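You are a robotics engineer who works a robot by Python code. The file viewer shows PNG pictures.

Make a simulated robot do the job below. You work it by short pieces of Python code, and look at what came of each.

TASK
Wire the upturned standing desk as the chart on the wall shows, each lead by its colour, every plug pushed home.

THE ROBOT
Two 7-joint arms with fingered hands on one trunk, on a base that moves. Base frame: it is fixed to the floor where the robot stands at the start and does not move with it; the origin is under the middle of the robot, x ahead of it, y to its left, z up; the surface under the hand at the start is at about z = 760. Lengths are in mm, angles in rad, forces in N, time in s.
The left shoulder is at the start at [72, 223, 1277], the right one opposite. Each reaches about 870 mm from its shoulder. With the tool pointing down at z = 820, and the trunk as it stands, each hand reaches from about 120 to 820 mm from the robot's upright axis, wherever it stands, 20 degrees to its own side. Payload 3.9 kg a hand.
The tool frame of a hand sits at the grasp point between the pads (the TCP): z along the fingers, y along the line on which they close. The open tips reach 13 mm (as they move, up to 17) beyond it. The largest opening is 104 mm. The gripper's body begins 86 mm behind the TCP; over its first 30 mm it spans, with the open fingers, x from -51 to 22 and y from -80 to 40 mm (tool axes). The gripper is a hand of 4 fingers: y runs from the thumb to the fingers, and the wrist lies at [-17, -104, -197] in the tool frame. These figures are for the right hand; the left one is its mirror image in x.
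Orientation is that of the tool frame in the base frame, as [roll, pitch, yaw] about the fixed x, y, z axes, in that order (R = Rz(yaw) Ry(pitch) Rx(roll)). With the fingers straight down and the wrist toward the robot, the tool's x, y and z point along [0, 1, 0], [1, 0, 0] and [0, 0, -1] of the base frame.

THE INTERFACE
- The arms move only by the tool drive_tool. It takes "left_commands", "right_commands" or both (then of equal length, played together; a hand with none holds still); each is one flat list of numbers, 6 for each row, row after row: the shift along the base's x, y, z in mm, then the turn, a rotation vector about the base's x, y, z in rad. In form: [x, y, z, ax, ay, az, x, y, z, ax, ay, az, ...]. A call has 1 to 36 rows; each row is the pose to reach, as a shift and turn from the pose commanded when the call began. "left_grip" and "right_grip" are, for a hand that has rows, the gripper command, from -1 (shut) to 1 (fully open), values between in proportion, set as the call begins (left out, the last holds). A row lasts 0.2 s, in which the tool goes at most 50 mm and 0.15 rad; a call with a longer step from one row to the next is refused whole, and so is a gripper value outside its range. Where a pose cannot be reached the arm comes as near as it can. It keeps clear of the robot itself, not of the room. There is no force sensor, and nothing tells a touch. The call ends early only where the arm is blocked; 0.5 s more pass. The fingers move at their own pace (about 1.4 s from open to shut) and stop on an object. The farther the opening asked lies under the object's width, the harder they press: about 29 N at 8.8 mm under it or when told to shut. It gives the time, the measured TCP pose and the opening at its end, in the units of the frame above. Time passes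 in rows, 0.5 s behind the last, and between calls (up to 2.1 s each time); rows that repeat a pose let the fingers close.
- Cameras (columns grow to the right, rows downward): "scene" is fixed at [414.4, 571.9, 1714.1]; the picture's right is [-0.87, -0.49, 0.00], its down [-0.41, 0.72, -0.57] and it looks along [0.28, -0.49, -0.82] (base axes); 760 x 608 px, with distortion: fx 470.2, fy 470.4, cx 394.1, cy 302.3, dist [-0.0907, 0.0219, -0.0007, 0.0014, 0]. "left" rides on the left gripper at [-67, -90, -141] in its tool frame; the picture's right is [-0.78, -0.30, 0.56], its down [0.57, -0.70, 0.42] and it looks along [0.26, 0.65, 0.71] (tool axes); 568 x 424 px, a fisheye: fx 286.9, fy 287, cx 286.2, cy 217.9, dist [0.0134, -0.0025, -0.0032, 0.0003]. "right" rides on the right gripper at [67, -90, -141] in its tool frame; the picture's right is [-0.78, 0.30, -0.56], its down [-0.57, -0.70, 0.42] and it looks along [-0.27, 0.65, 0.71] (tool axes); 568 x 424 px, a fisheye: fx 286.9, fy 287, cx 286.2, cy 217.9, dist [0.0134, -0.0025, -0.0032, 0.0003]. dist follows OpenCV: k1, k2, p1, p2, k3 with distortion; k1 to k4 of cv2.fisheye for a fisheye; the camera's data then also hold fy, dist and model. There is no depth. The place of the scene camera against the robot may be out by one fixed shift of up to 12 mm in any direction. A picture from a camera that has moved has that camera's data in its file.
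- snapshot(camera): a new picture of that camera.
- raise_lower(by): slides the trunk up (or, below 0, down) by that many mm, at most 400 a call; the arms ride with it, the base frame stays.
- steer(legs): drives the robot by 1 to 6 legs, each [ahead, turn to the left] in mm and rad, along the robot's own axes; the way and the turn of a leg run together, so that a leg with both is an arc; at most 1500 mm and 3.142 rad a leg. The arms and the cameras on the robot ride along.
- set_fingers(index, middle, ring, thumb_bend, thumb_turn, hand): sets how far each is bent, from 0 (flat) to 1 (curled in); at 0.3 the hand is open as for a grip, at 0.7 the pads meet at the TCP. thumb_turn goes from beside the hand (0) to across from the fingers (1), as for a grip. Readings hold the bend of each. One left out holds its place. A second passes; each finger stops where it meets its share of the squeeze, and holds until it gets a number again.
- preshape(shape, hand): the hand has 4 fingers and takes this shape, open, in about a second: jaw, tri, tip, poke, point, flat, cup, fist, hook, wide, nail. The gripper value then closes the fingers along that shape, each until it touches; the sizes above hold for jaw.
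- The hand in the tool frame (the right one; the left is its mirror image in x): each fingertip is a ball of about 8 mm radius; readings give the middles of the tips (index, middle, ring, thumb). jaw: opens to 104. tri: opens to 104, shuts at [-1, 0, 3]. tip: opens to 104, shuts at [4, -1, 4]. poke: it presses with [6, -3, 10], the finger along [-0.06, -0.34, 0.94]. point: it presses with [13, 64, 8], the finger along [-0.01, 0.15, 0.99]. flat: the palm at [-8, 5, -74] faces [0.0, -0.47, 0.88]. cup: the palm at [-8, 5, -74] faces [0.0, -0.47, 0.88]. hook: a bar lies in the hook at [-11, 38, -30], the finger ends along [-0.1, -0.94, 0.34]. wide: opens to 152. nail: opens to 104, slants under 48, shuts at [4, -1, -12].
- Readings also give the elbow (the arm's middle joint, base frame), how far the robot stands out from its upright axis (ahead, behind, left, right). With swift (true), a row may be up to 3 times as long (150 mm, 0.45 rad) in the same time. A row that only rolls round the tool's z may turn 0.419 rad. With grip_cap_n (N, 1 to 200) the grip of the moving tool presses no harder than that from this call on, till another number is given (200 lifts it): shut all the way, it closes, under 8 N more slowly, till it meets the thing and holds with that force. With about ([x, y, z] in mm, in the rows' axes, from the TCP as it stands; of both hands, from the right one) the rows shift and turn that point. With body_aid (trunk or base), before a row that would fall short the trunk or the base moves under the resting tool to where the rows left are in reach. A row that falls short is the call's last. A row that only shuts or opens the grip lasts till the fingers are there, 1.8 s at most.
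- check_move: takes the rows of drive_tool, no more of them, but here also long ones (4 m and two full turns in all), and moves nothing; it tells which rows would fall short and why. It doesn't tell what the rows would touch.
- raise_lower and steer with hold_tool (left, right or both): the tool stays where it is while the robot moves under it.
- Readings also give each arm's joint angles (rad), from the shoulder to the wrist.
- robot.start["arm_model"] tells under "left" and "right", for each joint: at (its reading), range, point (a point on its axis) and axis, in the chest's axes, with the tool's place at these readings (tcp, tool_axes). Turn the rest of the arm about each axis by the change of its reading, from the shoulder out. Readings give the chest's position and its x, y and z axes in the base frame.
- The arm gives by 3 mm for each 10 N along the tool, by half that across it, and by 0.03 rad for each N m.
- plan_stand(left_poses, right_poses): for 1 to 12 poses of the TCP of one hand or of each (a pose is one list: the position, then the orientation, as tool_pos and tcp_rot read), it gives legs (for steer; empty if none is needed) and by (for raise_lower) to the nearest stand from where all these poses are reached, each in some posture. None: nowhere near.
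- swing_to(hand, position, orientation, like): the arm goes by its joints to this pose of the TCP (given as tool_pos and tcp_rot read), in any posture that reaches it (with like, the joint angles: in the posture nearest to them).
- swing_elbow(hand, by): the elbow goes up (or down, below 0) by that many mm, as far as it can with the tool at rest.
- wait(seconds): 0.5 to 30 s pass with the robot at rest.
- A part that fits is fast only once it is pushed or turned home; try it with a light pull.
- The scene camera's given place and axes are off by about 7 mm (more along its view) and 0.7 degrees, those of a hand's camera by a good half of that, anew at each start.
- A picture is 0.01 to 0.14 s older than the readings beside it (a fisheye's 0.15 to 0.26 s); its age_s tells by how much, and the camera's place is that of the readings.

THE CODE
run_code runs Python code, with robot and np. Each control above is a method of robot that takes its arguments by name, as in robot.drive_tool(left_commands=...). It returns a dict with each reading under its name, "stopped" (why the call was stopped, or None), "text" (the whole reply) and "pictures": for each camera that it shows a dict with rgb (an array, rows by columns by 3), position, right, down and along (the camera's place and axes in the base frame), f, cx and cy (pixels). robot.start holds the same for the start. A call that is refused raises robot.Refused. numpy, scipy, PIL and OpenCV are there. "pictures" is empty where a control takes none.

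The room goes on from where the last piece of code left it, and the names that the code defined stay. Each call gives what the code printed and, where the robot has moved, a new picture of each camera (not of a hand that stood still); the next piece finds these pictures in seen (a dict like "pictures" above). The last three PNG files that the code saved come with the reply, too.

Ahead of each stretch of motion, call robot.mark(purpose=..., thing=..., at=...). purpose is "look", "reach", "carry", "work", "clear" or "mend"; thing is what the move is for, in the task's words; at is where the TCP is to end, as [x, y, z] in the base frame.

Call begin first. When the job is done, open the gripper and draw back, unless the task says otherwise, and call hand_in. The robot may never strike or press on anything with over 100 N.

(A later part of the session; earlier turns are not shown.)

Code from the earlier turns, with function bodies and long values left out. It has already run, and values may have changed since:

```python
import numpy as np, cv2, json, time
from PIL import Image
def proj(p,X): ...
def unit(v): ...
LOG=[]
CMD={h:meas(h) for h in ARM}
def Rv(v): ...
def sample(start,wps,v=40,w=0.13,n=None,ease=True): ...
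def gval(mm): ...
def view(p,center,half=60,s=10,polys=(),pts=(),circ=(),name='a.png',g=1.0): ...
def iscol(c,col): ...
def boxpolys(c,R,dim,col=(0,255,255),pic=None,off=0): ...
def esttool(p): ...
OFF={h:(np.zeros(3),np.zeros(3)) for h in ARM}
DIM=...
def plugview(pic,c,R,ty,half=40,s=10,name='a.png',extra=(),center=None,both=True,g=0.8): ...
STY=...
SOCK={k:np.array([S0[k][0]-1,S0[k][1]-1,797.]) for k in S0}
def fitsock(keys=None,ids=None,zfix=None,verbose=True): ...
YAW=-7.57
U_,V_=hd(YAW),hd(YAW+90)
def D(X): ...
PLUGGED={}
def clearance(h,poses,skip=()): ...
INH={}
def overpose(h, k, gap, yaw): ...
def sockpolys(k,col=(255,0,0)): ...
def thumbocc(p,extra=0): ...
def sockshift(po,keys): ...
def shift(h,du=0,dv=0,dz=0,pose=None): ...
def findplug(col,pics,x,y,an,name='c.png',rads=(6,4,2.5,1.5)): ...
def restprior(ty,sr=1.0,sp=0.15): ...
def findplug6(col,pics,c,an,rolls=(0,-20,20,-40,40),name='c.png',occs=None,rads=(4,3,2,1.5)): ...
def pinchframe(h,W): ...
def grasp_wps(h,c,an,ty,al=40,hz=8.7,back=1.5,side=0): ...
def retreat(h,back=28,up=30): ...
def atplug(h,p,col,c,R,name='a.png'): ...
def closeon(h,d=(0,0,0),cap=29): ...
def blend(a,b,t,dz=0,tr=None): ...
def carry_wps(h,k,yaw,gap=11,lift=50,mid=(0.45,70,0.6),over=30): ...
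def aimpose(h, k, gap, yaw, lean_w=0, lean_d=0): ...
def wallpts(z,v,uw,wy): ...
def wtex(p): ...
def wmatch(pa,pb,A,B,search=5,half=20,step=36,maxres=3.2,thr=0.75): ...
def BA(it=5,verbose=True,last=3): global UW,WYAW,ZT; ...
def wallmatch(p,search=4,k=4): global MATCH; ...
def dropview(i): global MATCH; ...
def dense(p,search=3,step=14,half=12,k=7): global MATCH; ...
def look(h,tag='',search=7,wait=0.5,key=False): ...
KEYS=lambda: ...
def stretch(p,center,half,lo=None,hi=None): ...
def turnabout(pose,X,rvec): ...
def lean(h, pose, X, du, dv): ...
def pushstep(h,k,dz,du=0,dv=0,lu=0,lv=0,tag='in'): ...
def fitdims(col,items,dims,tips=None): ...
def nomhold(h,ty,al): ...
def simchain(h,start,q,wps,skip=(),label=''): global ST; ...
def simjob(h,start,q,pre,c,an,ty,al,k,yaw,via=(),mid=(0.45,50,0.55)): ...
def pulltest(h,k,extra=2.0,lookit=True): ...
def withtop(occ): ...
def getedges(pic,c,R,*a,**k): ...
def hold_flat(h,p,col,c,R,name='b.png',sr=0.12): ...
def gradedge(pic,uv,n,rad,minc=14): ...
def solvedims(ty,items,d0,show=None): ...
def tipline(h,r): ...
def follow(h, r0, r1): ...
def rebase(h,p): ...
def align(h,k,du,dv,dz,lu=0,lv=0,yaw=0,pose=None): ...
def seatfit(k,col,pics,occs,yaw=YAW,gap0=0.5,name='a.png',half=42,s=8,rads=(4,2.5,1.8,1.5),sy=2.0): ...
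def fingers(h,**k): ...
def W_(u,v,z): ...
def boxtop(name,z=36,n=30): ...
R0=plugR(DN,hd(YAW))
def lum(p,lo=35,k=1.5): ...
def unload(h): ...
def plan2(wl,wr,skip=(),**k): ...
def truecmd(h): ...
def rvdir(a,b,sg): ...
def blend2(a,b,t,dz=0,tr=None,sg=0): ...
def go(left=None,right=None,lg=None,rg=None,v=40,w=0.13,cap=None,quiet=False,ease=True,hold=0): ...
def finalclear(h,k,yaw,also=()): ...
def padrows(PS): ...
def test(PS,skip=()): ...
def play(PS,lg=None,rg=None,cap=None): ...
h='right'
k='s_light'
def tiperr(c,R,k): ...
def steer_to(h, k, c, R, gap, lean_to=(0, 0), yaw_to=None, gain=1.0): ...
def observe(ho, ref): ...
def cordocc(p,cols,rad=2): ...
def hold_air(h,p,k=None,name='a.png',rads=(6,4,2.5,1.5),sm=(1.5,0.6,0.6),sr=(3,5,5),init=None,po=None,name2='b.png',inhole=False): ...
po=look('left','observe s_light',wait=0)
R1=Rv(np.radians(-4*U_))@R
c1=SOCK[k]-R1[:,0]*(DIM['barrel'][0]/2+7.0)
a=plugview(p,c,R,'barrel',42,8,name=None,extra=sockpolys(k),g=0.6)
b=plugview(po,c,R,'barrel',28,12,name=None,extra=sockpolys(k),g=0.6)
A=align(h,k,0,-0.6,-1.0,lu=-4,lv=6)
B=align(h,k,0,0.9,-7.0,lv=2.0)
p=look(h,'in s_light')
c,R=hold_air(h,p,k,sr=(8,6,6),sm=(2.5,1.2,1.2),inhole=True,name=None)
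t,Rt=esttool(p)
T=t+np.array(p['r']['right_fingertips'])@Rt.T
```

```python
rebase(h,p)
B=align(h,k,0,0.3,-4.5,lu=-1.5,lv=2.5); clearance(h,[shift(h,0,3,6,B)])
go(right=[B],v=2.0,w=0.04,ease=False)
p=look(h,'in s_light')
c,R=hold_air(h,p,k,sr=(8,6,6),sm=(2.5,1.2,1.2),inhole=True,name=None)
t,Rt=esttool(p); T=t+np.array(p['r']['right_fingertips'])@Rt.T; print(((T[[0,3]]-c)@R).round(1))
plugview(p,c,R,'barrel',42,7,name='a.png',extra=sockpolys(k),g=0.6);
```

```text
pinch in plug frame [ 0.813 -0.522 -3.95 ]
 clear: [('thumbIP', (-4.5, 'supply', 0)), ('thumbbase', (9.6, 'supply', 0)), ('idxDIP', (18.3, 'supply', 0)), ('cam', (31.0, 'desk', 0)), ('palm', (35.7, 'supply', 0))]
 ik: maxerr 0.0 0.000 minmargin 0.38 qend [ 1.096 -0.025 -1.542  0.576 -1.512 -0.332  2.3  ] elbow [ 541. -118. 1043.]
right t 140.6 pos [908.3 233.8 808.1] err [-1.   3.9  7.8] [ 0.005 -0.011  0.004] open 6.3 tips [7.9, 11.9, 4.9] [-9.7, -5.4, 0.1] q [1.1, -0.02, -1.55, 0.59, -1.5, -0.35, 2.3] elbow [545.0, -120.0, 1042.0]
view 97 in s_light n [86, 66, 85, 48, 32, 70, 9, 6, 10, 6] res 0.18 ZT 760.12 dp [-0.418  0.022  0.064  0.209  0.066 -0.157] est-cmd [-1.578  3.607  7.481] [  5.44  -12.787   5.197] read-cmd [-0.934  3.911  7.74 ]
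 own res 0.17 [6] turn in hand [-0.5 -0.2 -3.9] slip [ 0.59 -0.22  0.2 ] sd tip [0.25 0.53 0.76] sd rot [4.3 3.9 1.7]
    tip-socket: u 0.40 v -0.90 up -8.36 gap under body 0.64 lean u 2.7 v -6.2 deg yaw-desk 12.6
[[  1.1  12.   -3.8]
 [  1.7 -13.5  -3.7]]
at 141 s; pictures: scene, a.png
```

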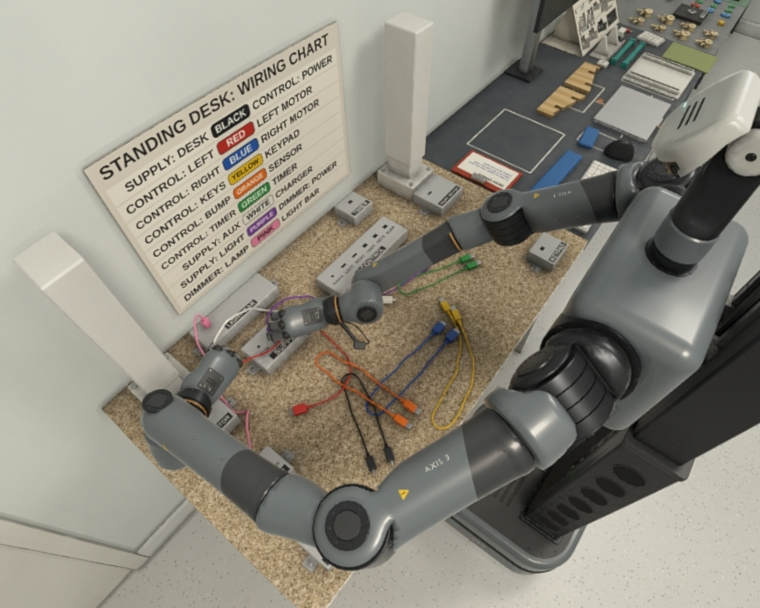

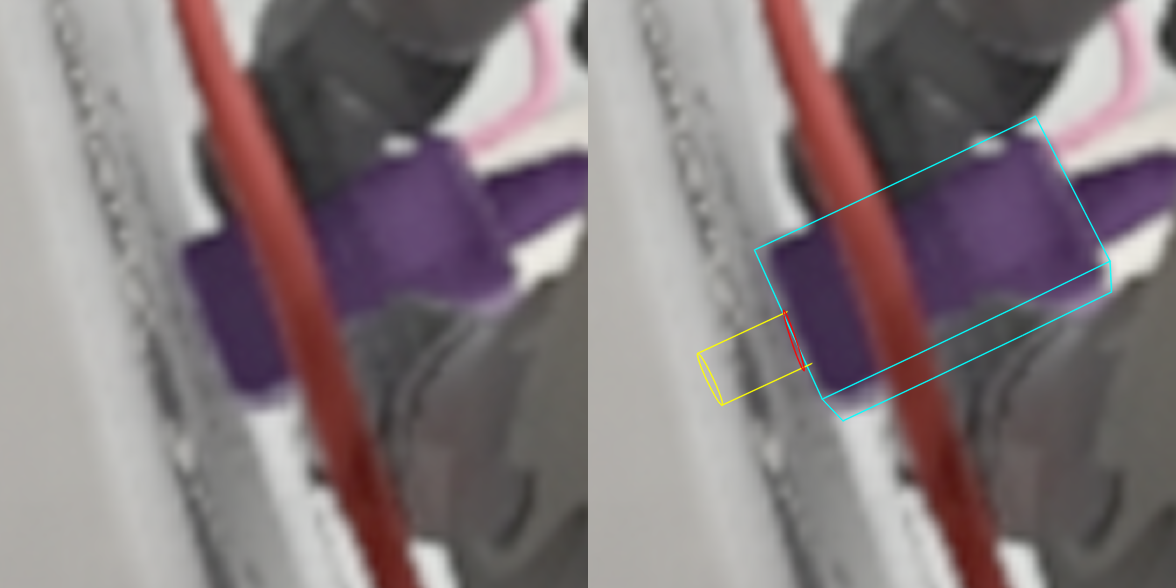

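```python
for X in (c+R@[8,0,-6.4],c+R@[-6,0,-6.4]):
    u,v=np.round(proj(p,X)).astype(int); print(p['rgb'][v,u])
_isc=iscol
def iscol(c,col):
    r,g,b=c[...,0],c[...,1],c[...,2]; mx=c.max(-1)+1e-3; mn=c.min(-1); s=(mx-mn)/mx
    if col=='purple': return (b>1.3*g)&(r>1.1*g)&(b>r*0.98)&(b>22)
    if col=='orange': return (r>1.45*g)&(g>1.2*b)&(r>45)&(s>0.55)&(g>0.25*r)
    if col=='yellow': return (s>0.55)&(g>0.6*r)&(r>45)&(g>b*1.7)&(r>g)
    if col=='green': return (g>1.25*r)&(g>1.15*b)&(g>20)
    if col=='blue': return (b>1.45*r)&(b>1.2*g)&(b>25)
    if col=='white': return (s<0.2)&(mx>70)
    return _isc(c,col)
o=OFF[h][0]; A=align(h,k,0,0,0,lv=-4); tgt=(A[0]+[o[0]*0.6,o[1]*0.3,o[2]+3.5],A[1]); print(tgt[0]-CMD[h][0])
robot.mark(purpose='work',thing='light pull on purple plug',at=tgt[0].tolist())
go(right=[tgt],v=4.5,w=0.04,ease=False)
p=look(h,'pull s_light')
c,R=seatfit(k,'purple',[p],[lambda X:thumbocc(p)(X) or cordocc(p,['red'],1)(X)],yaw=YAW+12,sy=10,name=None)
plugview(p,c,R,'barrel',42,7,name='a.png',extra=sockpolys(k),g=0.6); print(ST['right_fingertips'])
```

```text
[39 17 33]
[54 33 68]
[-0.839  1.891 11.175]
right t 142.2 pos [908.9 234.3 809.6] err [ 0.4  2.5 -1.8] [0.002 0.006 0.009] open 5.7 tips [7.7, 11.2, 4.5] [-8.4, -7.7, 1.3] q [1.07, -0.0, -1.47, 0.65, -1.36, -0.27, 2.02] elbow [542.0, -129.0, 1036.0]
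view 98 pull s_light n [70, 87, 92, 54, 39, 70, 8, 6, 9, 5] res 0.16 ZT 760.12 dp [-0.58  -0.821  0.29   0.983  0.3   -0.757] est-cmd [ 0.044  2.174 -0.97 ] [2.159 2.931 8.282] read-cmd [ 0.406  2.52  -1.835]
s_light gap under body 0.66 sd 0.23 lean u 0.4 v -2.5 res 0.06 [18]
[[7.7, 11.2, 4.5], [-10.8, -4.0, -57.3], [-30.8, -3.9, -64.2], [-8.4, -7.7, 1.3]]
at 143 s; pictures: scene, right, a.png
```

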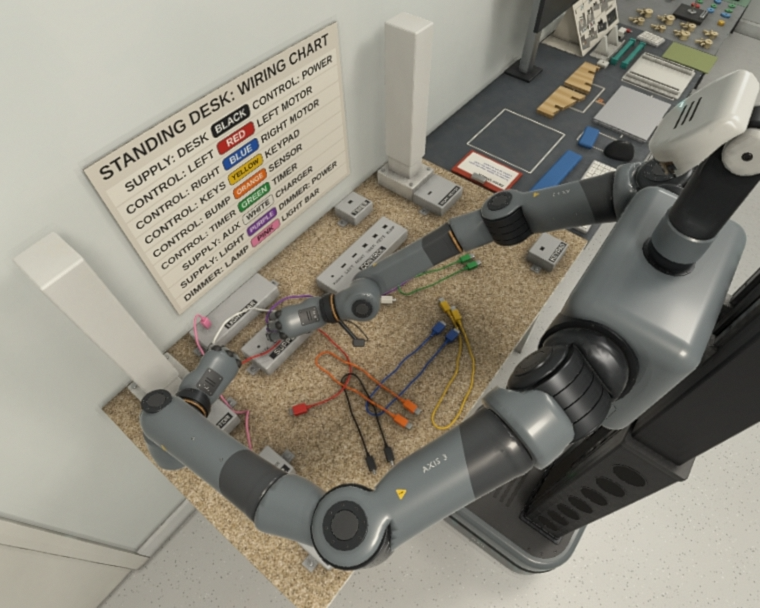

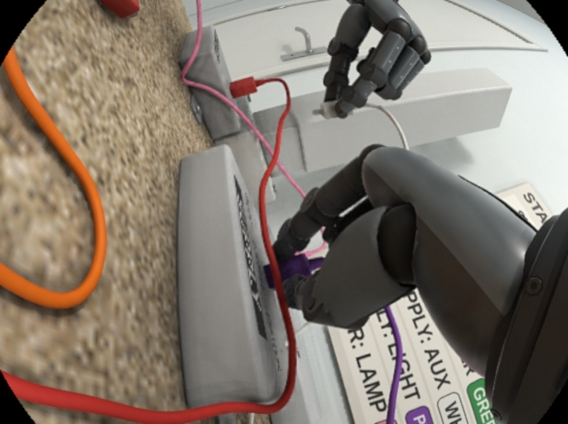

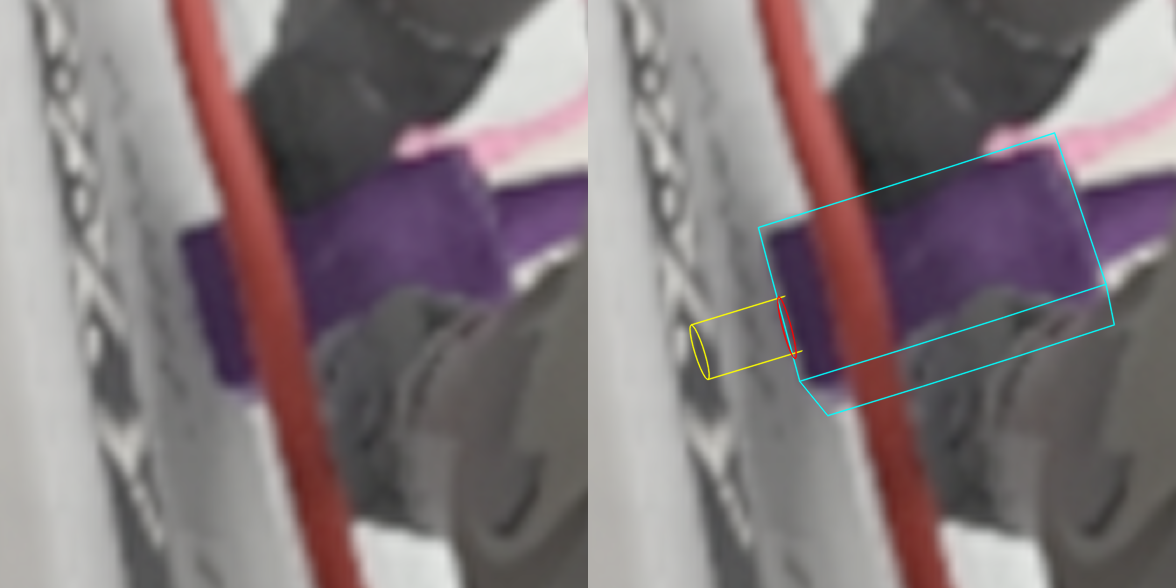

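```python
PLUGGED['s_light']='purple'
fitsock(['lmotor','lightbar'],ids=KEYS(),zfix=36,verbose=False)
for ids in ([94],[94,84,92,98]):
    cc,RR=seatfit('lmotor','red',[LOG[i] for i in ids],[None]*len(ids),name=None)
q=LOG[94]
c0=SOCK['lmotor']+[0,0,13]
a=view(q,c0,60,6,polys=boxpolys(c0,R0,np.array([26,18,12.]),pic=q)+sockpolys('lmotor')+boxtop('lmotor'),name=None,g=0.7)[0]
b=view(q,c0,60,6,name=None,g=0.7)[0]
Image.fromarray(np.hstack([b,a])).save('a.png')
cc,RR=seatfit('lightbar','pink',[LOG[i] for i in (94,)],[None],name=None,sy=30)
```

```text
lmotor gap under body -0.30 sd 0.37 lean u -1.1 v 0.6 res 0.23 [96]
lmotor gap under body 0.69 sd 0.07 lean u 0.2 v 0.6 res 0.11 [70, 43, 43, 40]
lightbar gap under body -0.45 sd 0.33 lean u -1.1 v -2.6 res 0.07 [46]
at 143 s; pictures: a.png
```

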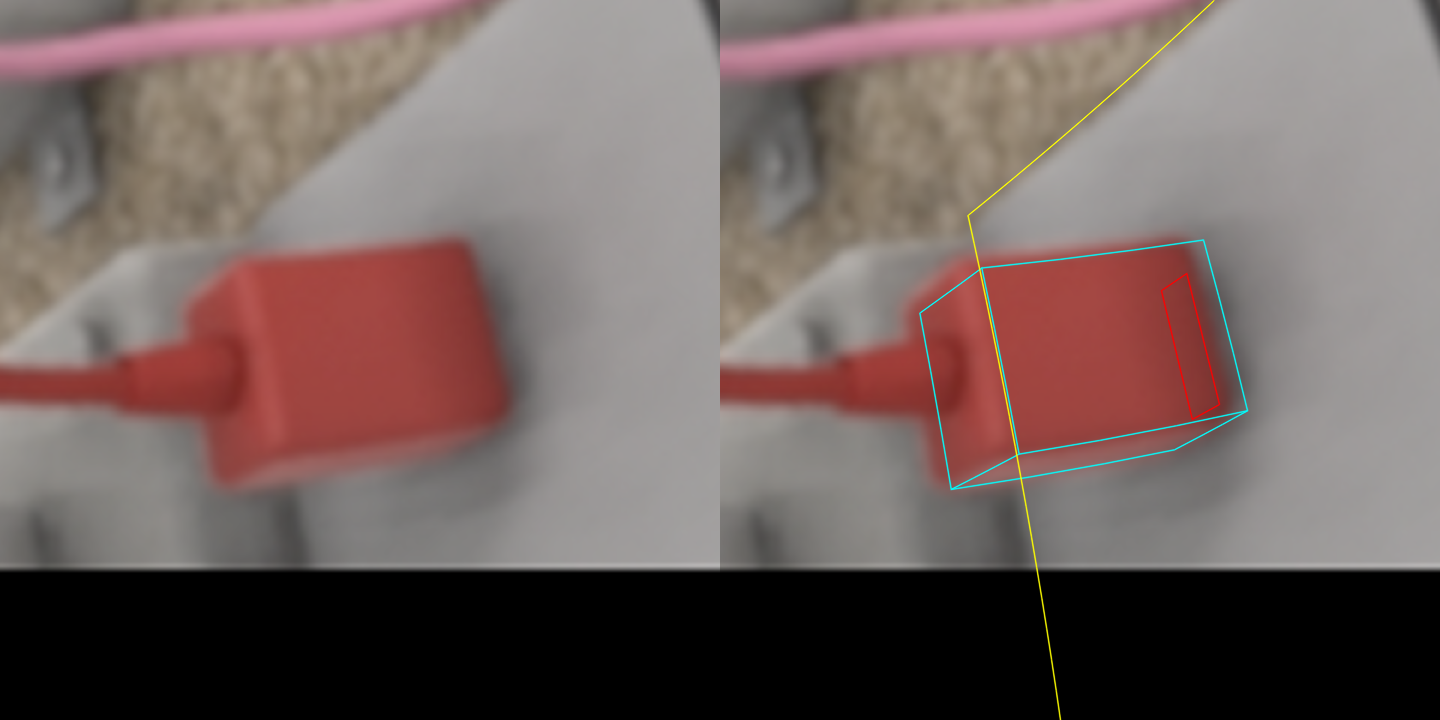

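```python
pl=look('left','hold white',wait=0); MASKCOL=['red']
cw,Rw=hold_air('left',pl,None,sr=(5,10,8),sm=(2,1,1)); rebase('left',pl)
h='right'
REL=[CMD[h],align(h,k,0,0.5,3.5,lv=-3)]
R1=align(h,k,-18,0,12,lv=-6); R2=align(h,k,-40,-25,45,lv=-8); R3=align(h,k,-35,-150,85,lv=-8,yaw=8)
Hl=overpose('left','s_aux',7,-22); Hl1=(Hl[0]+[0,0,35],Hl[1])
sv=CMD[h]; CMD[h]=REL[-1]; rr=sample(CMD[h],[R1,R2,R3],v=30); CMD[h]=sv
PS={'right':REL+rr,'left':[CMD['left']]*6+sample(CMD['left'],[Hl1,Hl],v=22)}
test(PS,skip=['s_light'])
```

```text
view 99 hold white n [85, 50, 24, 22, 46, 46, 4, 4] res 0.17 ZT 760.12 dp [ 0.4    0.043  0.223  0.837  0.844 -1.371] est-cmd [0.65  1.307 0.911] [-2.378  2.399 -2.535] read-cmd [0.866 1.804 1.23 ]
 own res 0.13 [52] turn in hand [ 0.6  3.9 -0.1] slip [ 0.19 -0.04 -0.29] sd tip [0.15 0.37 0.83] sd rot [2.  1.7 0.8]
pinch in plug frame [-0.615  1.28  -4.954]
right
 clear: [('thumbIP', (3.1, 'supply', 0)), ('thumbbase', (18.6, 'supply', 0)), ('idxDIP', (21.7, 'supply', 0)), ('idxPIP', (40.1, 'supply', 0)), ('cam', (42.2, 'desk', 0))]
 ik: maxerr 0.0 0.000 minmargin 0.39 qend [ 0.985  0.685 -1.427  1.627 -0.388 -0.292  0.865] elbow [ 517. -319. 1071.]
left
 clear: [('thumbIP', (29.7, 'supply', 12)), ('cam', (30.6, 'dimmer', 12)), ('idxDIP', (36.8, 'supply', 12)), ('idxPIP', (51.8, 'supply', 12)), ('thumbbase', (52.4, 'supply', 12))]
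 ik: maxerr 0.0 0.000 minmargin 0.36 qend [ 0.261  0.626  0.076  1.364  1.8   -1.145 -2.164] elbow [462. 425. 966.]
  13 rows; every row is in reach
at 143 s; pictures: scene, a.png
```

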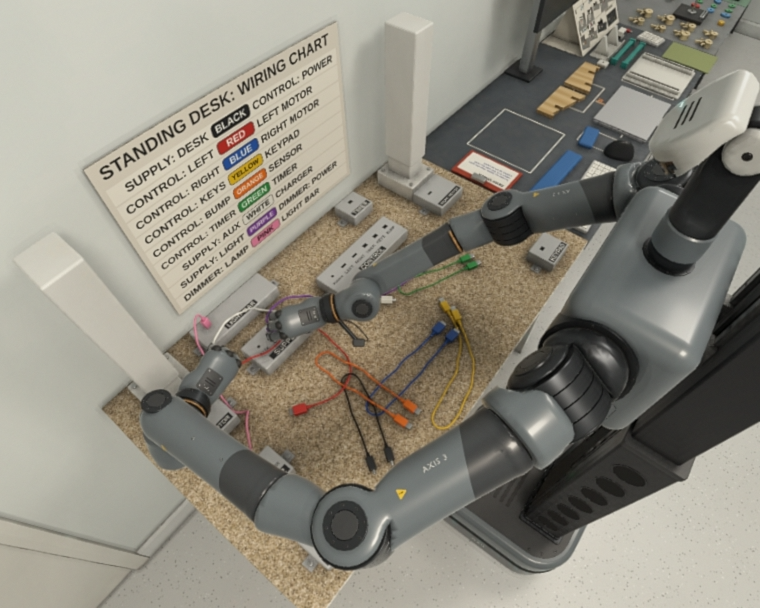

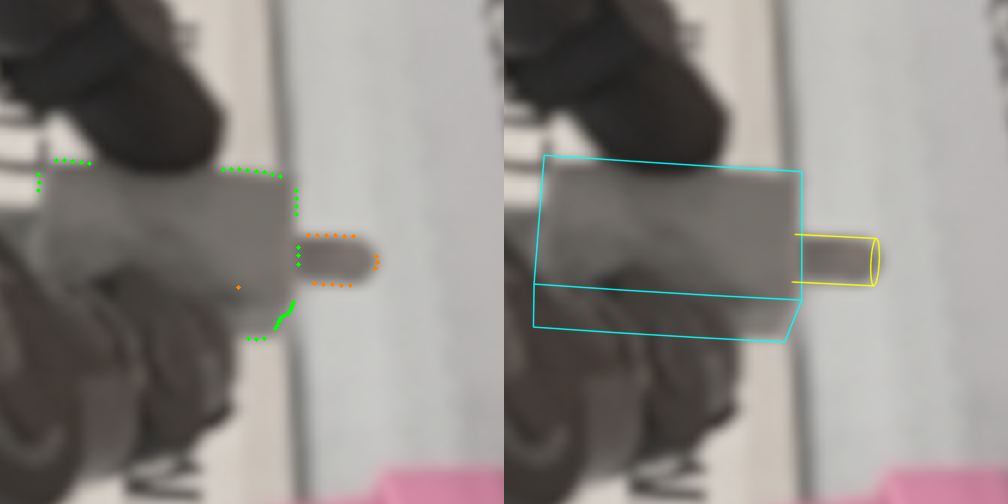

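```python
R1=align(h,k,-14,0,15,lv=-6)
sv=CMD[h]; CMD[h]=REL[-1]; rr=sample(CMD[h],[R1,R2,R3],v=28); CMD[h]=sv
robot.mark(purpose='clear',thing='purple plug in SUPPLY: LIGHT',at=R2[0].tolist())
play({'right':REL},rg=gval(27))
robot.mark(purpose='carry',thing='white plug to SUPPLY: AUX (right hand draws back)',at=Hl[0].tolist())
play({'right':rr,'left':[CMD['left']]*4+sample(CMD['left'],[Hl1,Hl],v=22)})
po=look('right','observe s_aux',key=True); p=look('left','over s_aux',wait=0)
h='left'; k='s_aux'; fitsock(['s_aux','s_desk'],ids=KEYS(),zfix=36,verbose=False)
c,R=hold_air(h,p,k,po=sockshift(po,['s_desk']),sr=(4,8,6),sm=(1.5,1,1))
```

```text
right t 144.4 pos [910.8 232.8 818.5] err [ 2.1 -0.2  3.4] [ 0.004  0.001 -0.006] open 26.7 tips [9.0, 20.4, 3.8] [0.1, -21.4, 3.6] q [1.03, -0.02, -1.41, 0.67, -1.14, -0.25, 1.69] elbow [535.0, -124.0, 1030.0]
right t 147.2 pos [855.3  88.  897. ] err [ 1.  -0.8  0.3] [-0.001 -0.005 -0.004] open 28.0 tips [9.0, 20.4, 3.8] [-0.1, -22.8, 2.2] q [1.05, 0.7, -1.49, 1.6, -0.52, -0.29, 1.06] elbow [521.0, -318.0, 1085.0]
left t 147.2 pos [914.9 284.8 832.5] err [-0.6  1.4  0.3] [-0.001 -0.001  0.002] open 6.4 tips [-7.8, 9.8, 5.1] [1.0, -14.0, 3.2] q [0.37, 1.0, -0.4, 1.3, 2.39, -0.88, -2.37] elbow [478.0, 488.0, 1041.0]
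view 100 observe s_aux n [65, 45, 45, 40, 26, 53, 6, 5, 4, 9] res 0.17 ZT 760.11 dp [-0.228  0.451  0.365  0.498 -0.747  0.239] est-cmd [0.97  0.015 0.419] [ 0.362 -5.413 -2.878] read-cmd [ 0.863 -0.641  0.339]
view 101 over s_aux n [142, 44, 94, 18, 84, 38, 9, 6, 10, 9] res 0.16 ZT 760.10 dp [ 0.183  0.351  0.597 -0.203  0.827  0.835] est-cmd [-0.765  0.961  1.397] [-1.251  2.849  0.272] read-cmd [-0.841  1.625  0.266]
 socket residuals in observer []
 own res 0.10 [26] turn in hand [ 3.7 10.8  4. ] slip [ 0.11 -0.61  0.96] sd tip [0.12 0.59 1.49] sd rot [2.8 4.3 1.8]
    tip-socket: u -5.66 v 4.22 up 8.21 gap under body 17.21 lean u -9.3 v 6.8 deg yaw-desk -17.8
 two res 0.17 [33, 23] turn in hand [ 1.6 -0.9 -0.5] slip [-0.08 -0.52  0.84] sd tip [0.09 0.16 0.24] sd rot [2.1 0.7 0.6]
    tip-socket: u -1.40 v 1.08 up 8.42 gap under body 17.42 lean u 0.6 v -0.9 deg yaw-desk -16.0
at 148 s; pictures: scene, right, left, a.png
```

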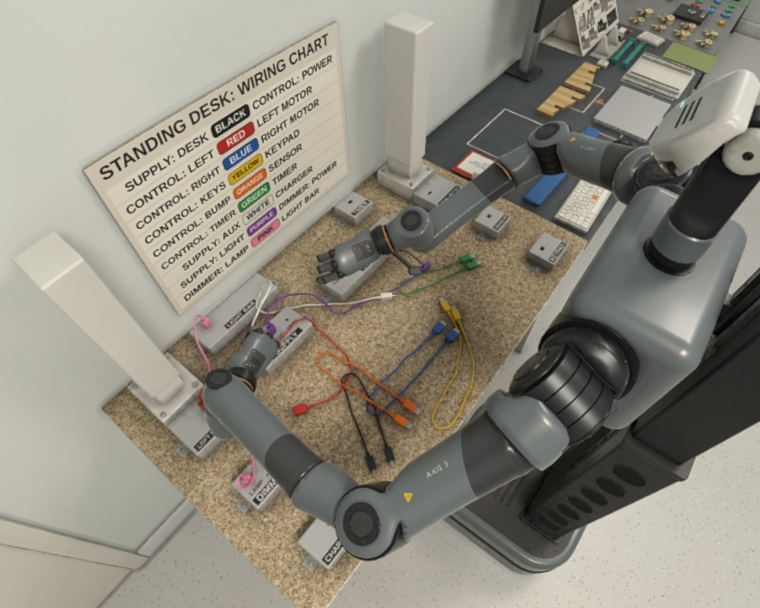

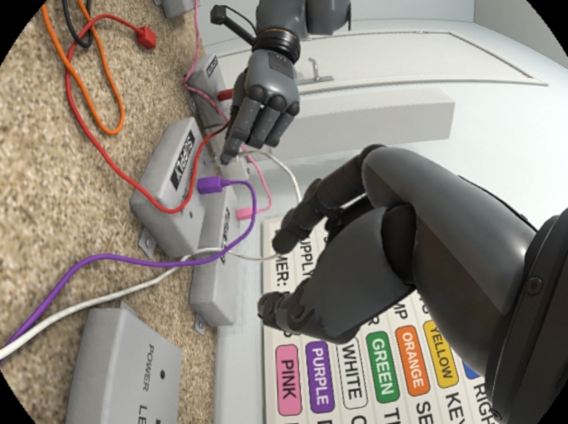

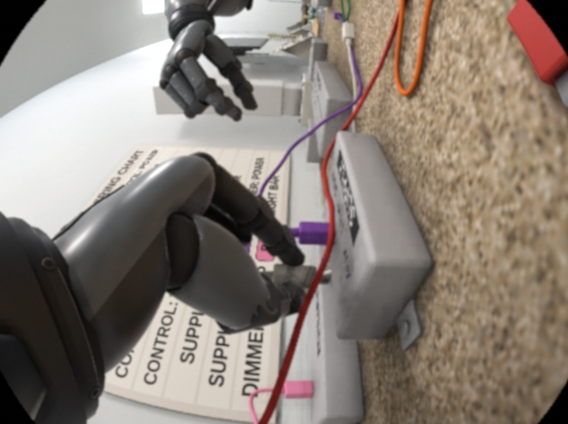

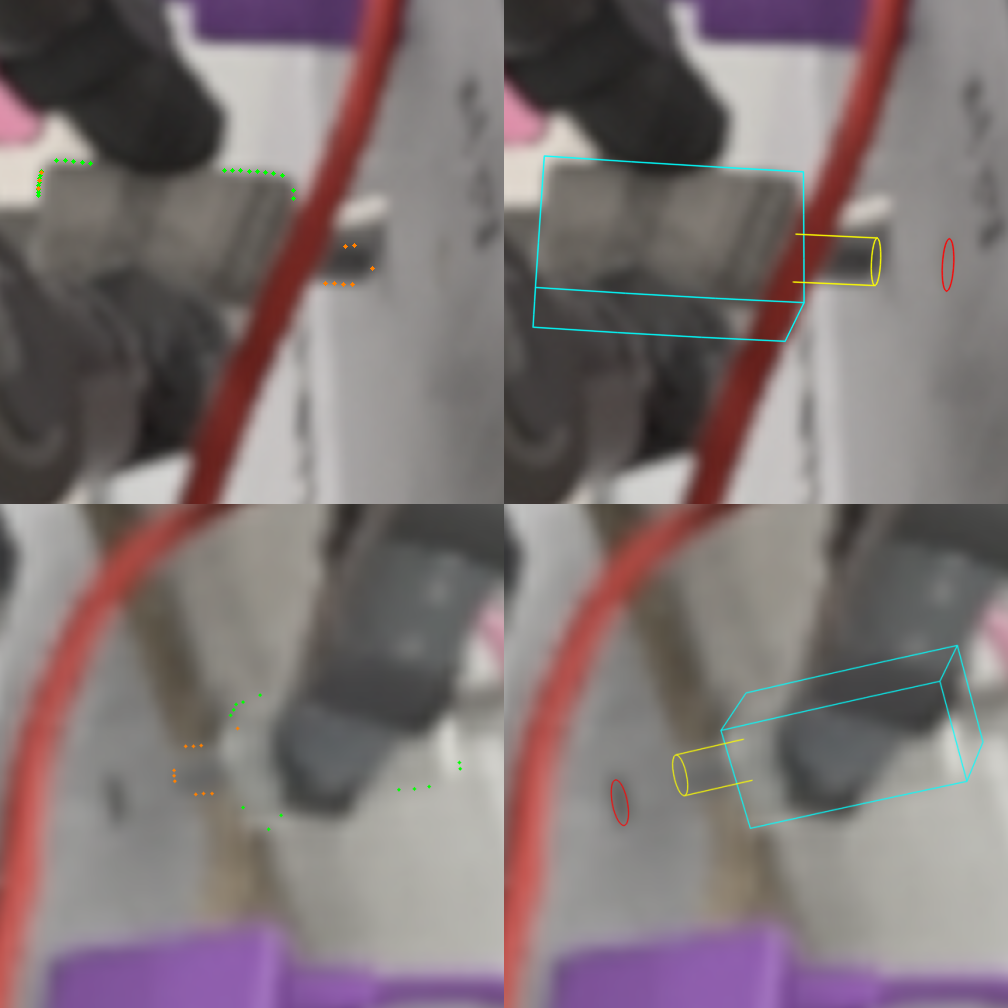

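```python
rebase(h,p)
A=steer_to(h,k,c,R,2.0,(0,-1.0))
go(left=[A],v=3.3,w=0.05)
p=look(h,'at s_aux'); po=look('right','observe',wait=0)
c,R=hold_air(h,p,k,po=po,sr=(2,2,2),sm=(1,0.5,0.5))
```

```text
pinch in plug frame [-0.695  0.758 -4.115]
left t 148.8 pos [918.3 282.8 826.2] err [1.2 0.7 0.3] [-0.007 -0.002  0.   ] open 6.5 tips [-7.8, 9.8, 5.1] [3.7, -14.0, 2.7] q [0.38, 0.98, -0.41, 1.27, 2.38, -0.9, -2.38] elbow [486.0, 481.0, 1041.0]
view 102 at s_aux n [132, 43, 90, 20, 76, 36, 8, 4, 8] res 0.19 ZT 760.10 dp [-1.109  0.115  0.439 -0.707  0.61  -0.3  ] est-cmd [-0.011  0.449  0.852] [-5.158  0.302  0.648] read-cmd [1.214 0.652 0.245]
view 103 observe n [100, 64, 44, 46, 41, 26, 6, 5, 4, 9] res 0.12 ZT 760.09 dp [-0.228  0.368  0.354  0.558 -0.64   0.226] est-cmd [ 0.974 -0.077  0.395] [ 0.419 -5.305 -2.946] read-cmd [ 0.863 -0.641  0.339]
 own res 0.36 [36] turn in hand [ 0.4 -1.   4.1] slip [-0.34  0.67  0.07] sd tip [0.11 0.27 0.63] sd rot [1.5 1.3 0.7]
    tip-socket: u 2.20 v 0.69 up 2.27 gap under body 11.27 lean u 2.2 v 2.4 deg yaw-desk -16.5
 two res 0.32 [36, 19] turn in hand [ 1.2 -1.7  3.8] slip [-0.34  0.55  0.2 ] sd tip [0.09 0.15 0.29] sd rot [1.4 0.8 0.5]
    tip-socket: u 2.34 v 0.62 up 2.33 gap under body 11.33 lean u 2.9 v 2.0 deg yaw-desk -17.2
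at 149 s; pictures: scene, left, a.png
```

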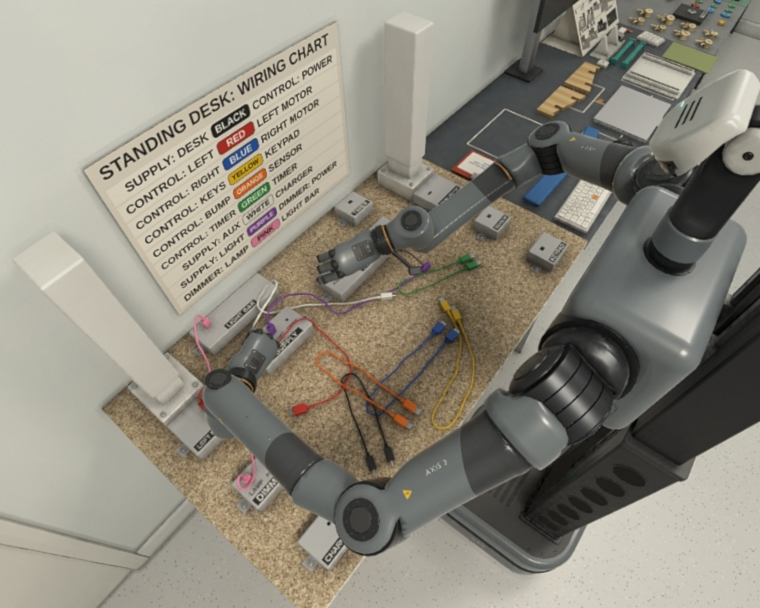

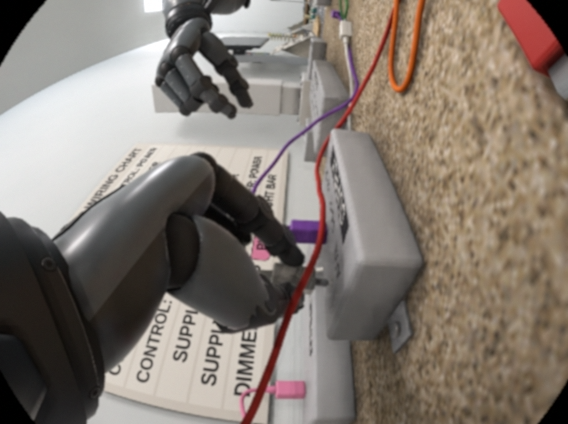

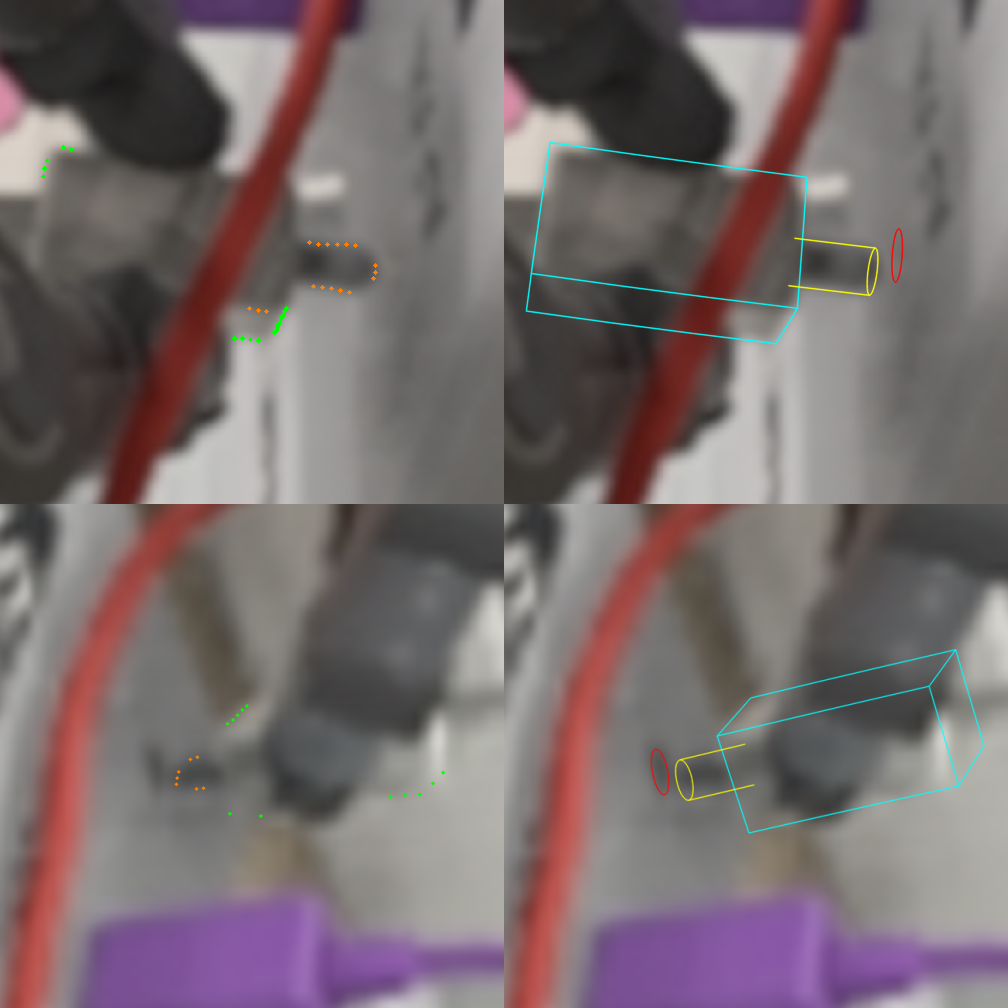

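```python
rebase(h,p)
A=steer_to(h,k,c,R,1.5,(0.5,-1.0),gain=0.95)
go(left=[A],v=2,w=0.04)
p=look(h,'at s_aux'); po=look('right','observe',wait=0)
c,R=hold_air(h,p,k,po=po,sr=(2,3,3),sm=(1,0.5,0.5))
```

```text
pinch in plug frame [-1.036  1.308 -3.916]
left t 150.1 pos [916.3 283.6 825.3] err [0.1 0.4 0.1] [ 0.003  0.003 -0.001] open 6.5 tips [-7.8, 9.8, 5.1] [3.7, -14.0, 2.7] q [0.4, 0.97, -0.4, 1.23, 2.4, -0.94, -2.34] elbow [486.0, 478.0, 1038.0]
view 104 at s_aux n [136, 43, 87, 18, 76, 39, 8, 6, 4] res 0.17 ZT 760.08 dp [-0.042 -0.409  0.477  0.356  1.648  0.244] est-cmd [-0.267  0.493  1.19 ] [2.884 4.539 0.301] read-cmd [0.139 0.426 0.142]
view 105 observe n [100, 64, 44, 45, 41, 25, 6, 5, 4, 9] res 0.11 ZT 760.07 dp [-0.186  0.322  0.292  0.621 -0.617  0.195] est-cmd [ 1.015 -0.074  0.325] [ 0.47  -5.237 -2.954] read-cmd [ 0.863 -0.641  0.339]
 own res 0.19 [37] turn in hand [ 0.2 -0.2 -0.1] slip [-0.29  0.12 -0.11] sd tip [0.09 0.27 0.67] sd rot [1.6 1.5 0.7]
    tip-socket: u -0.14 v 0.03 up 1.52 gap under body 10.52 lean u 0.4 v -0.7 deg yaw-desk -17.4
 two res 0.24 [37, 22] turn in hand [ 0.3 -1.4 -0.6] slip [-0.47  0.15 -0.24] sd tip [0.07 0.16 0.32] sd rot [1.4 0.8 0.5]
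    tip-socket: u 0.38 v -0.39 up 1.46 gap under body 10.46 lean u 1.4 v -1.5 deg yaw-desk -17.4
at 151 s; pictures: scene, a.png
```

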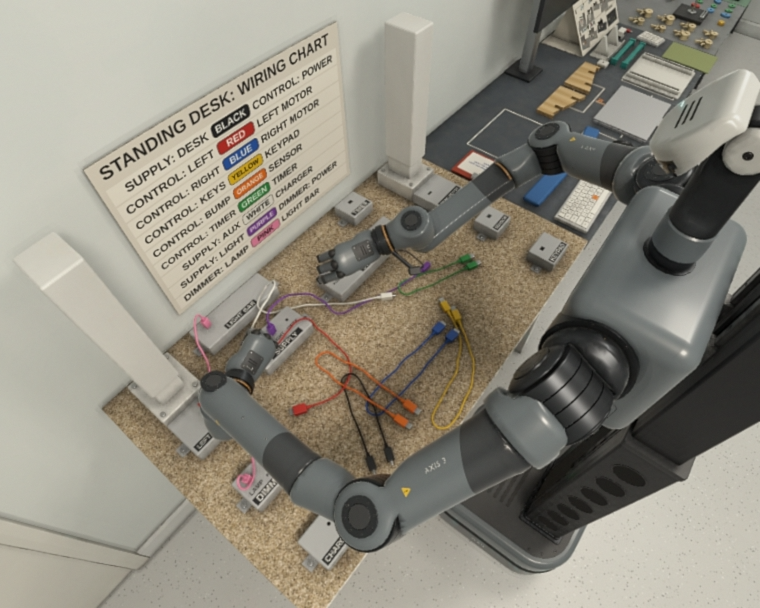

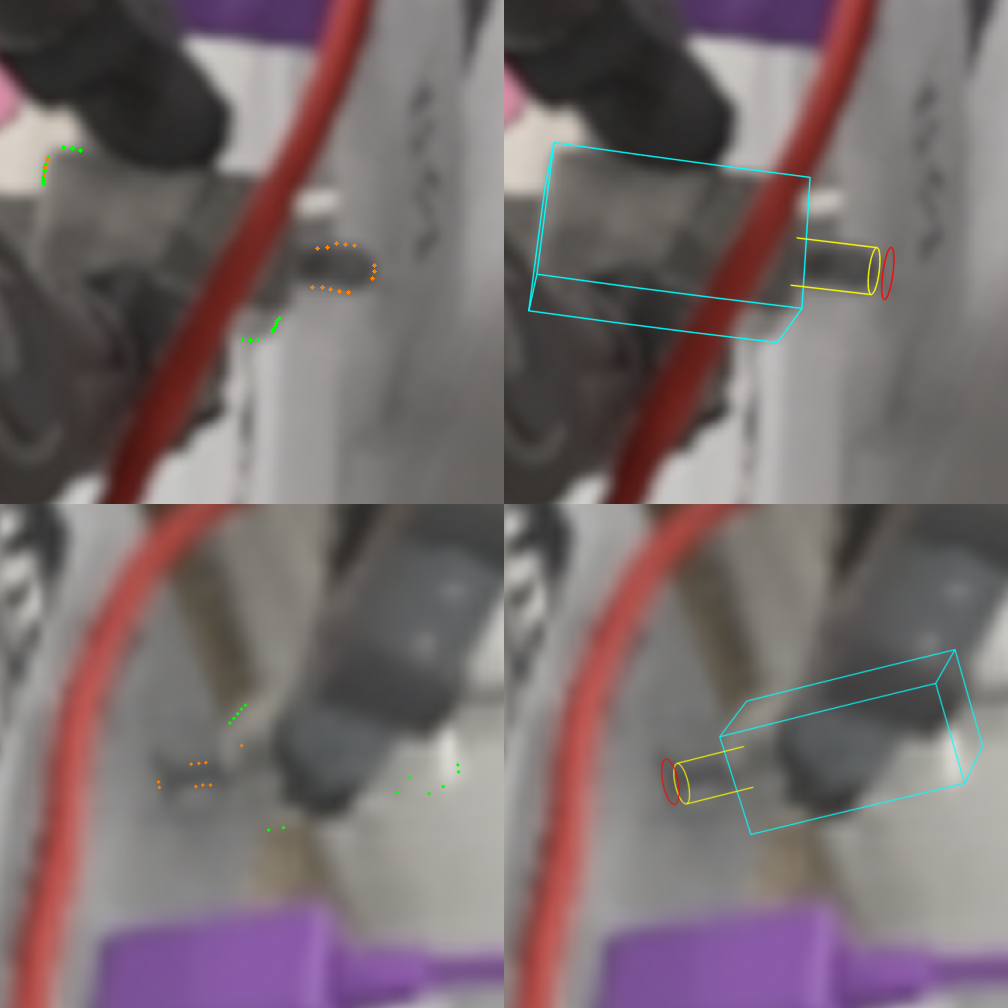

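```python
def thumbdir(h):
    R=CMD[h][1]@INH[h][1]; d=unit([R[0,2],R[1,2],0]); w=np.cross([0,0,1.],d)*(1 if h=='left' else -1); return d,w
def pushseq(h,k,steps,first=(0,0)):
    # each step: down by dz, thumb side tipped down by an (deg) about the socket, shift toward the thumb by s
    d,w=thumbdir(h); P_=shift(h,first[0],first[1],0); out=[]
    for st in steps:
        dz,an,s=(list(st)+[0])[:3]
        P_=align(h,k,s*(w@U_),s*(w@V_),-dz,lu=-an*(w@U_),lv=-an*(w@V_),pose=P_); out.append(P_)
    return out
def inlook(h,k,tag='in',name='a.png'):
    p=look(h,tag+' '+k); c,R=hold_air(h,p,k,sr=(6,6,8),sm=(2.5,1.2,1.2),inhole=True,name=None)
    t,Rt=esttool(p); T=t+np.array(p['r'][h+'_fingertips'])@Rt.T; print('    tips in plug frame',((T[[0,3]]-c)@R).round(1).tolist())
    if name: plugview(p,c,R,STY[k],42,6,name=name,extra=sockpolys(k),g=0.6)
    rebase(h,p); return p,c,R
rebase(h,p)
W=pushseq(h,k,[(3,0),(4.5,3.5,0.4),(3,1.5,0.3)],first=(-0.15,0.2)); clearance(h,[shift(h,0,0,-5,W[-1])])
robot.mark(purpose='work',thing='push white plug into SUPPLY: AUX',at=W[-1][0].tolist())
go(left=W,v=2.0,w=0.035,ease=False)
p,c,R=inlook(h,k)
```

```text
pinch in plug frame [-1.508  1.456 -4.156]
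 clear: [('thumbIP', (9.0, 'supply', 0)), ('cam', (11.3, 'dimmer', 0)), ('idxDIP', (15.3, 'plug s_light', 0)), ('idxPIP', (27.0, 'plug s_light', 0)), ('midPIP', (33.4, 'plug s_light', 0))]
 ik: maxerr 0.0 0.000 minmargin 0.55 qend [ 0.395  0.837 -0.269  1.093  2.312 -1.075 -2.33 ] elbow [ 492.  454. 1013.]
left t 152.2 pos [915.8 283.9 818.9] err [-1.5 -2.2  4.5] [-0.01   0.    -0.008] open 3.8 tips [-7.8, 9.8, 5.1] [6.6, -11.7, 1.7] q [0.43, 0.92, -0.39, 1.09, 2.46, -1.04, -2.37] elbow [497.0, 466.0, 1030.0]
view 106 in s_aux n [128, 41, 84, 23, 67, 41, 10, 6] res 0.18 ZT 760.09 dp [-0.315  0.224 -0.291  0.457  1.427 -1.308] est-cmd [-2.543 -1.598  4.074] [-8.495  2.472 -8.229] read-cmd [-1.586 -2.066  4.453]
 own res 0.15 [15] turn in hand [5.6 0.8 8.2] slip [ 1.15 -0.46 -0.06] sd tip [0.26 0.22 0.46] sd rot [2.1 2.9 1.2]
    tip-socket: u 0.02 v -0.15 up -3.41 gap under body 5.59 lean u 2.2 v 1.1 deg yaw-desk -23.3
    tips in plug frame [[-0.1, -11.5, -4.2], [-0.6, 13.5, -4.3]]
pinch in plug frame [-0.362  0.999 -4.215]
at 153 s; pictures: scene, left, a.png
```

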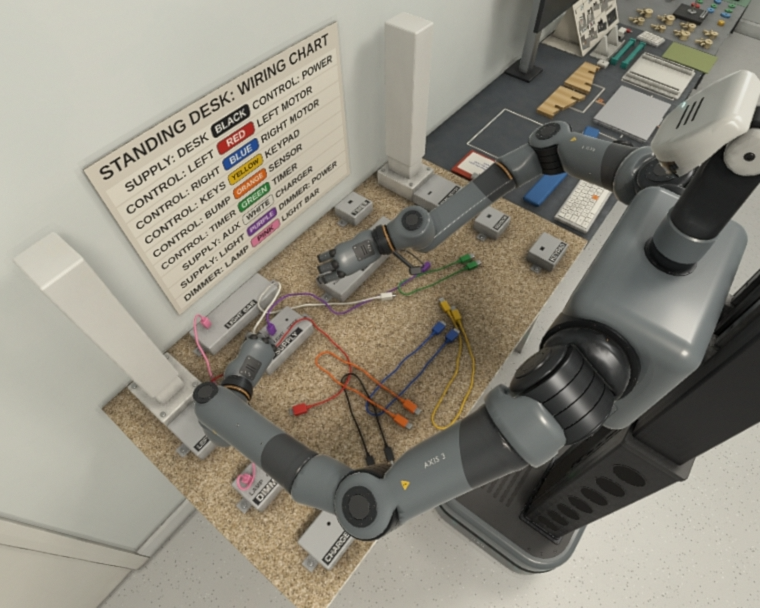

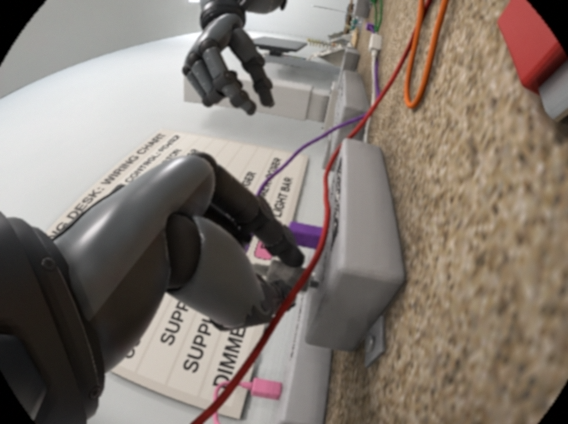

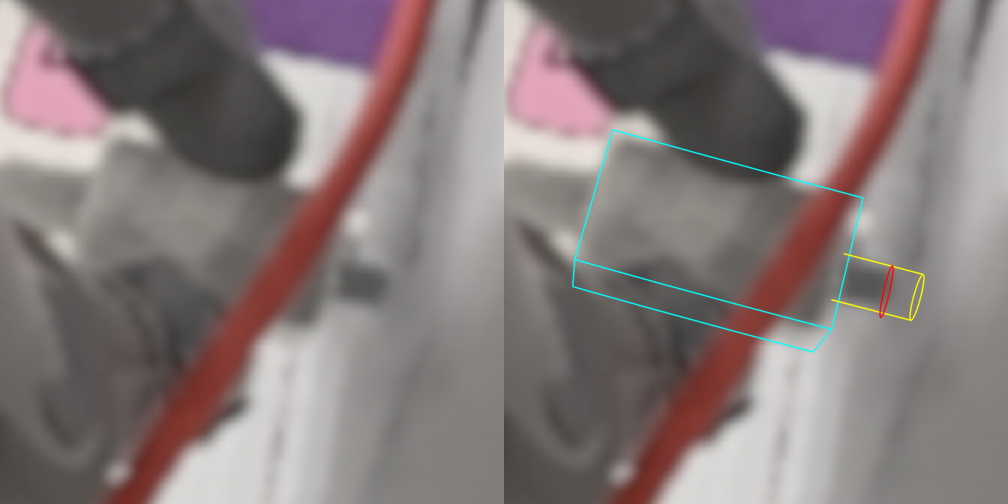

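```python
W=pushseq(h,k,[(5,2,0),(5.5,2,0)]); clearance(h,[shift(h,-2,-2,7,W[-1])])
go(left=W,v=2.0,w=0.035,ease=False)
p,c,R=inlook(h,k)
```

```text
clear: [('thumbIP', (7.8, 'supply', 0)), ('cam', (9.6, 'dimmer', 0)), ('idxDIP', (16.1, 'plug s_light', 0)), ('flange', (29.0, 'lmotor', 0)), ('idxPIP', (29.8, 'plug s_light', 0))]
 ik: maxerr 0.0 0.000 minmargin 0.51 qend [ 0.419  0.822 -0.263  1.028  2.351 -1.125 -2.319] elbow [ 497.  448. 1013.]
left t 154.3 pos [914.4 286.4 812.4] err [-3.6 -0.9  8.5] [-0.011 -0.001 -0.008] open 2.9 tips [-8.0, 10.9, 4.9] [9.2, -8.0, 0.1] q [0.46, 0.87, -0.37, 0.98, 2.48, -1.12, -2.37] elbow [506.0, 455.0, 1024.0]
view 107 in s_aux n [110, 42, 77, 16, 56, 39, 11, 4, 5, 8] res 0.17 ZT 760.09 dp [-0.481  0.511  0.402 -0.206  0.95  -1.542] est-cmd [-3.074 -0.924  7.043] [-10.195   3.815  -8.862] read-cmd [-2.788 -1.662  5.442]
 own res 0.22 [12] turn in hand [ 4.7 -3.8  5.7] slip [0.23 0.86 0.24] sd tip [0.3  0.41 0.69] sd rot [3.  3.4 1.2]
    tip-socket: u 0.68 v -0.06 up -8.11 gap under body 0.89 lean u 6.4 v 0.8 deg yaw-desk -28.0
    tips in plug frame [[0.7, -11.1, -3.2], [-0.9, 14.8, -4.8]]
pinch in plug frame [-0.131  1.855 -3.972]
at 155 s; pictures: scene, left, a.png
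```

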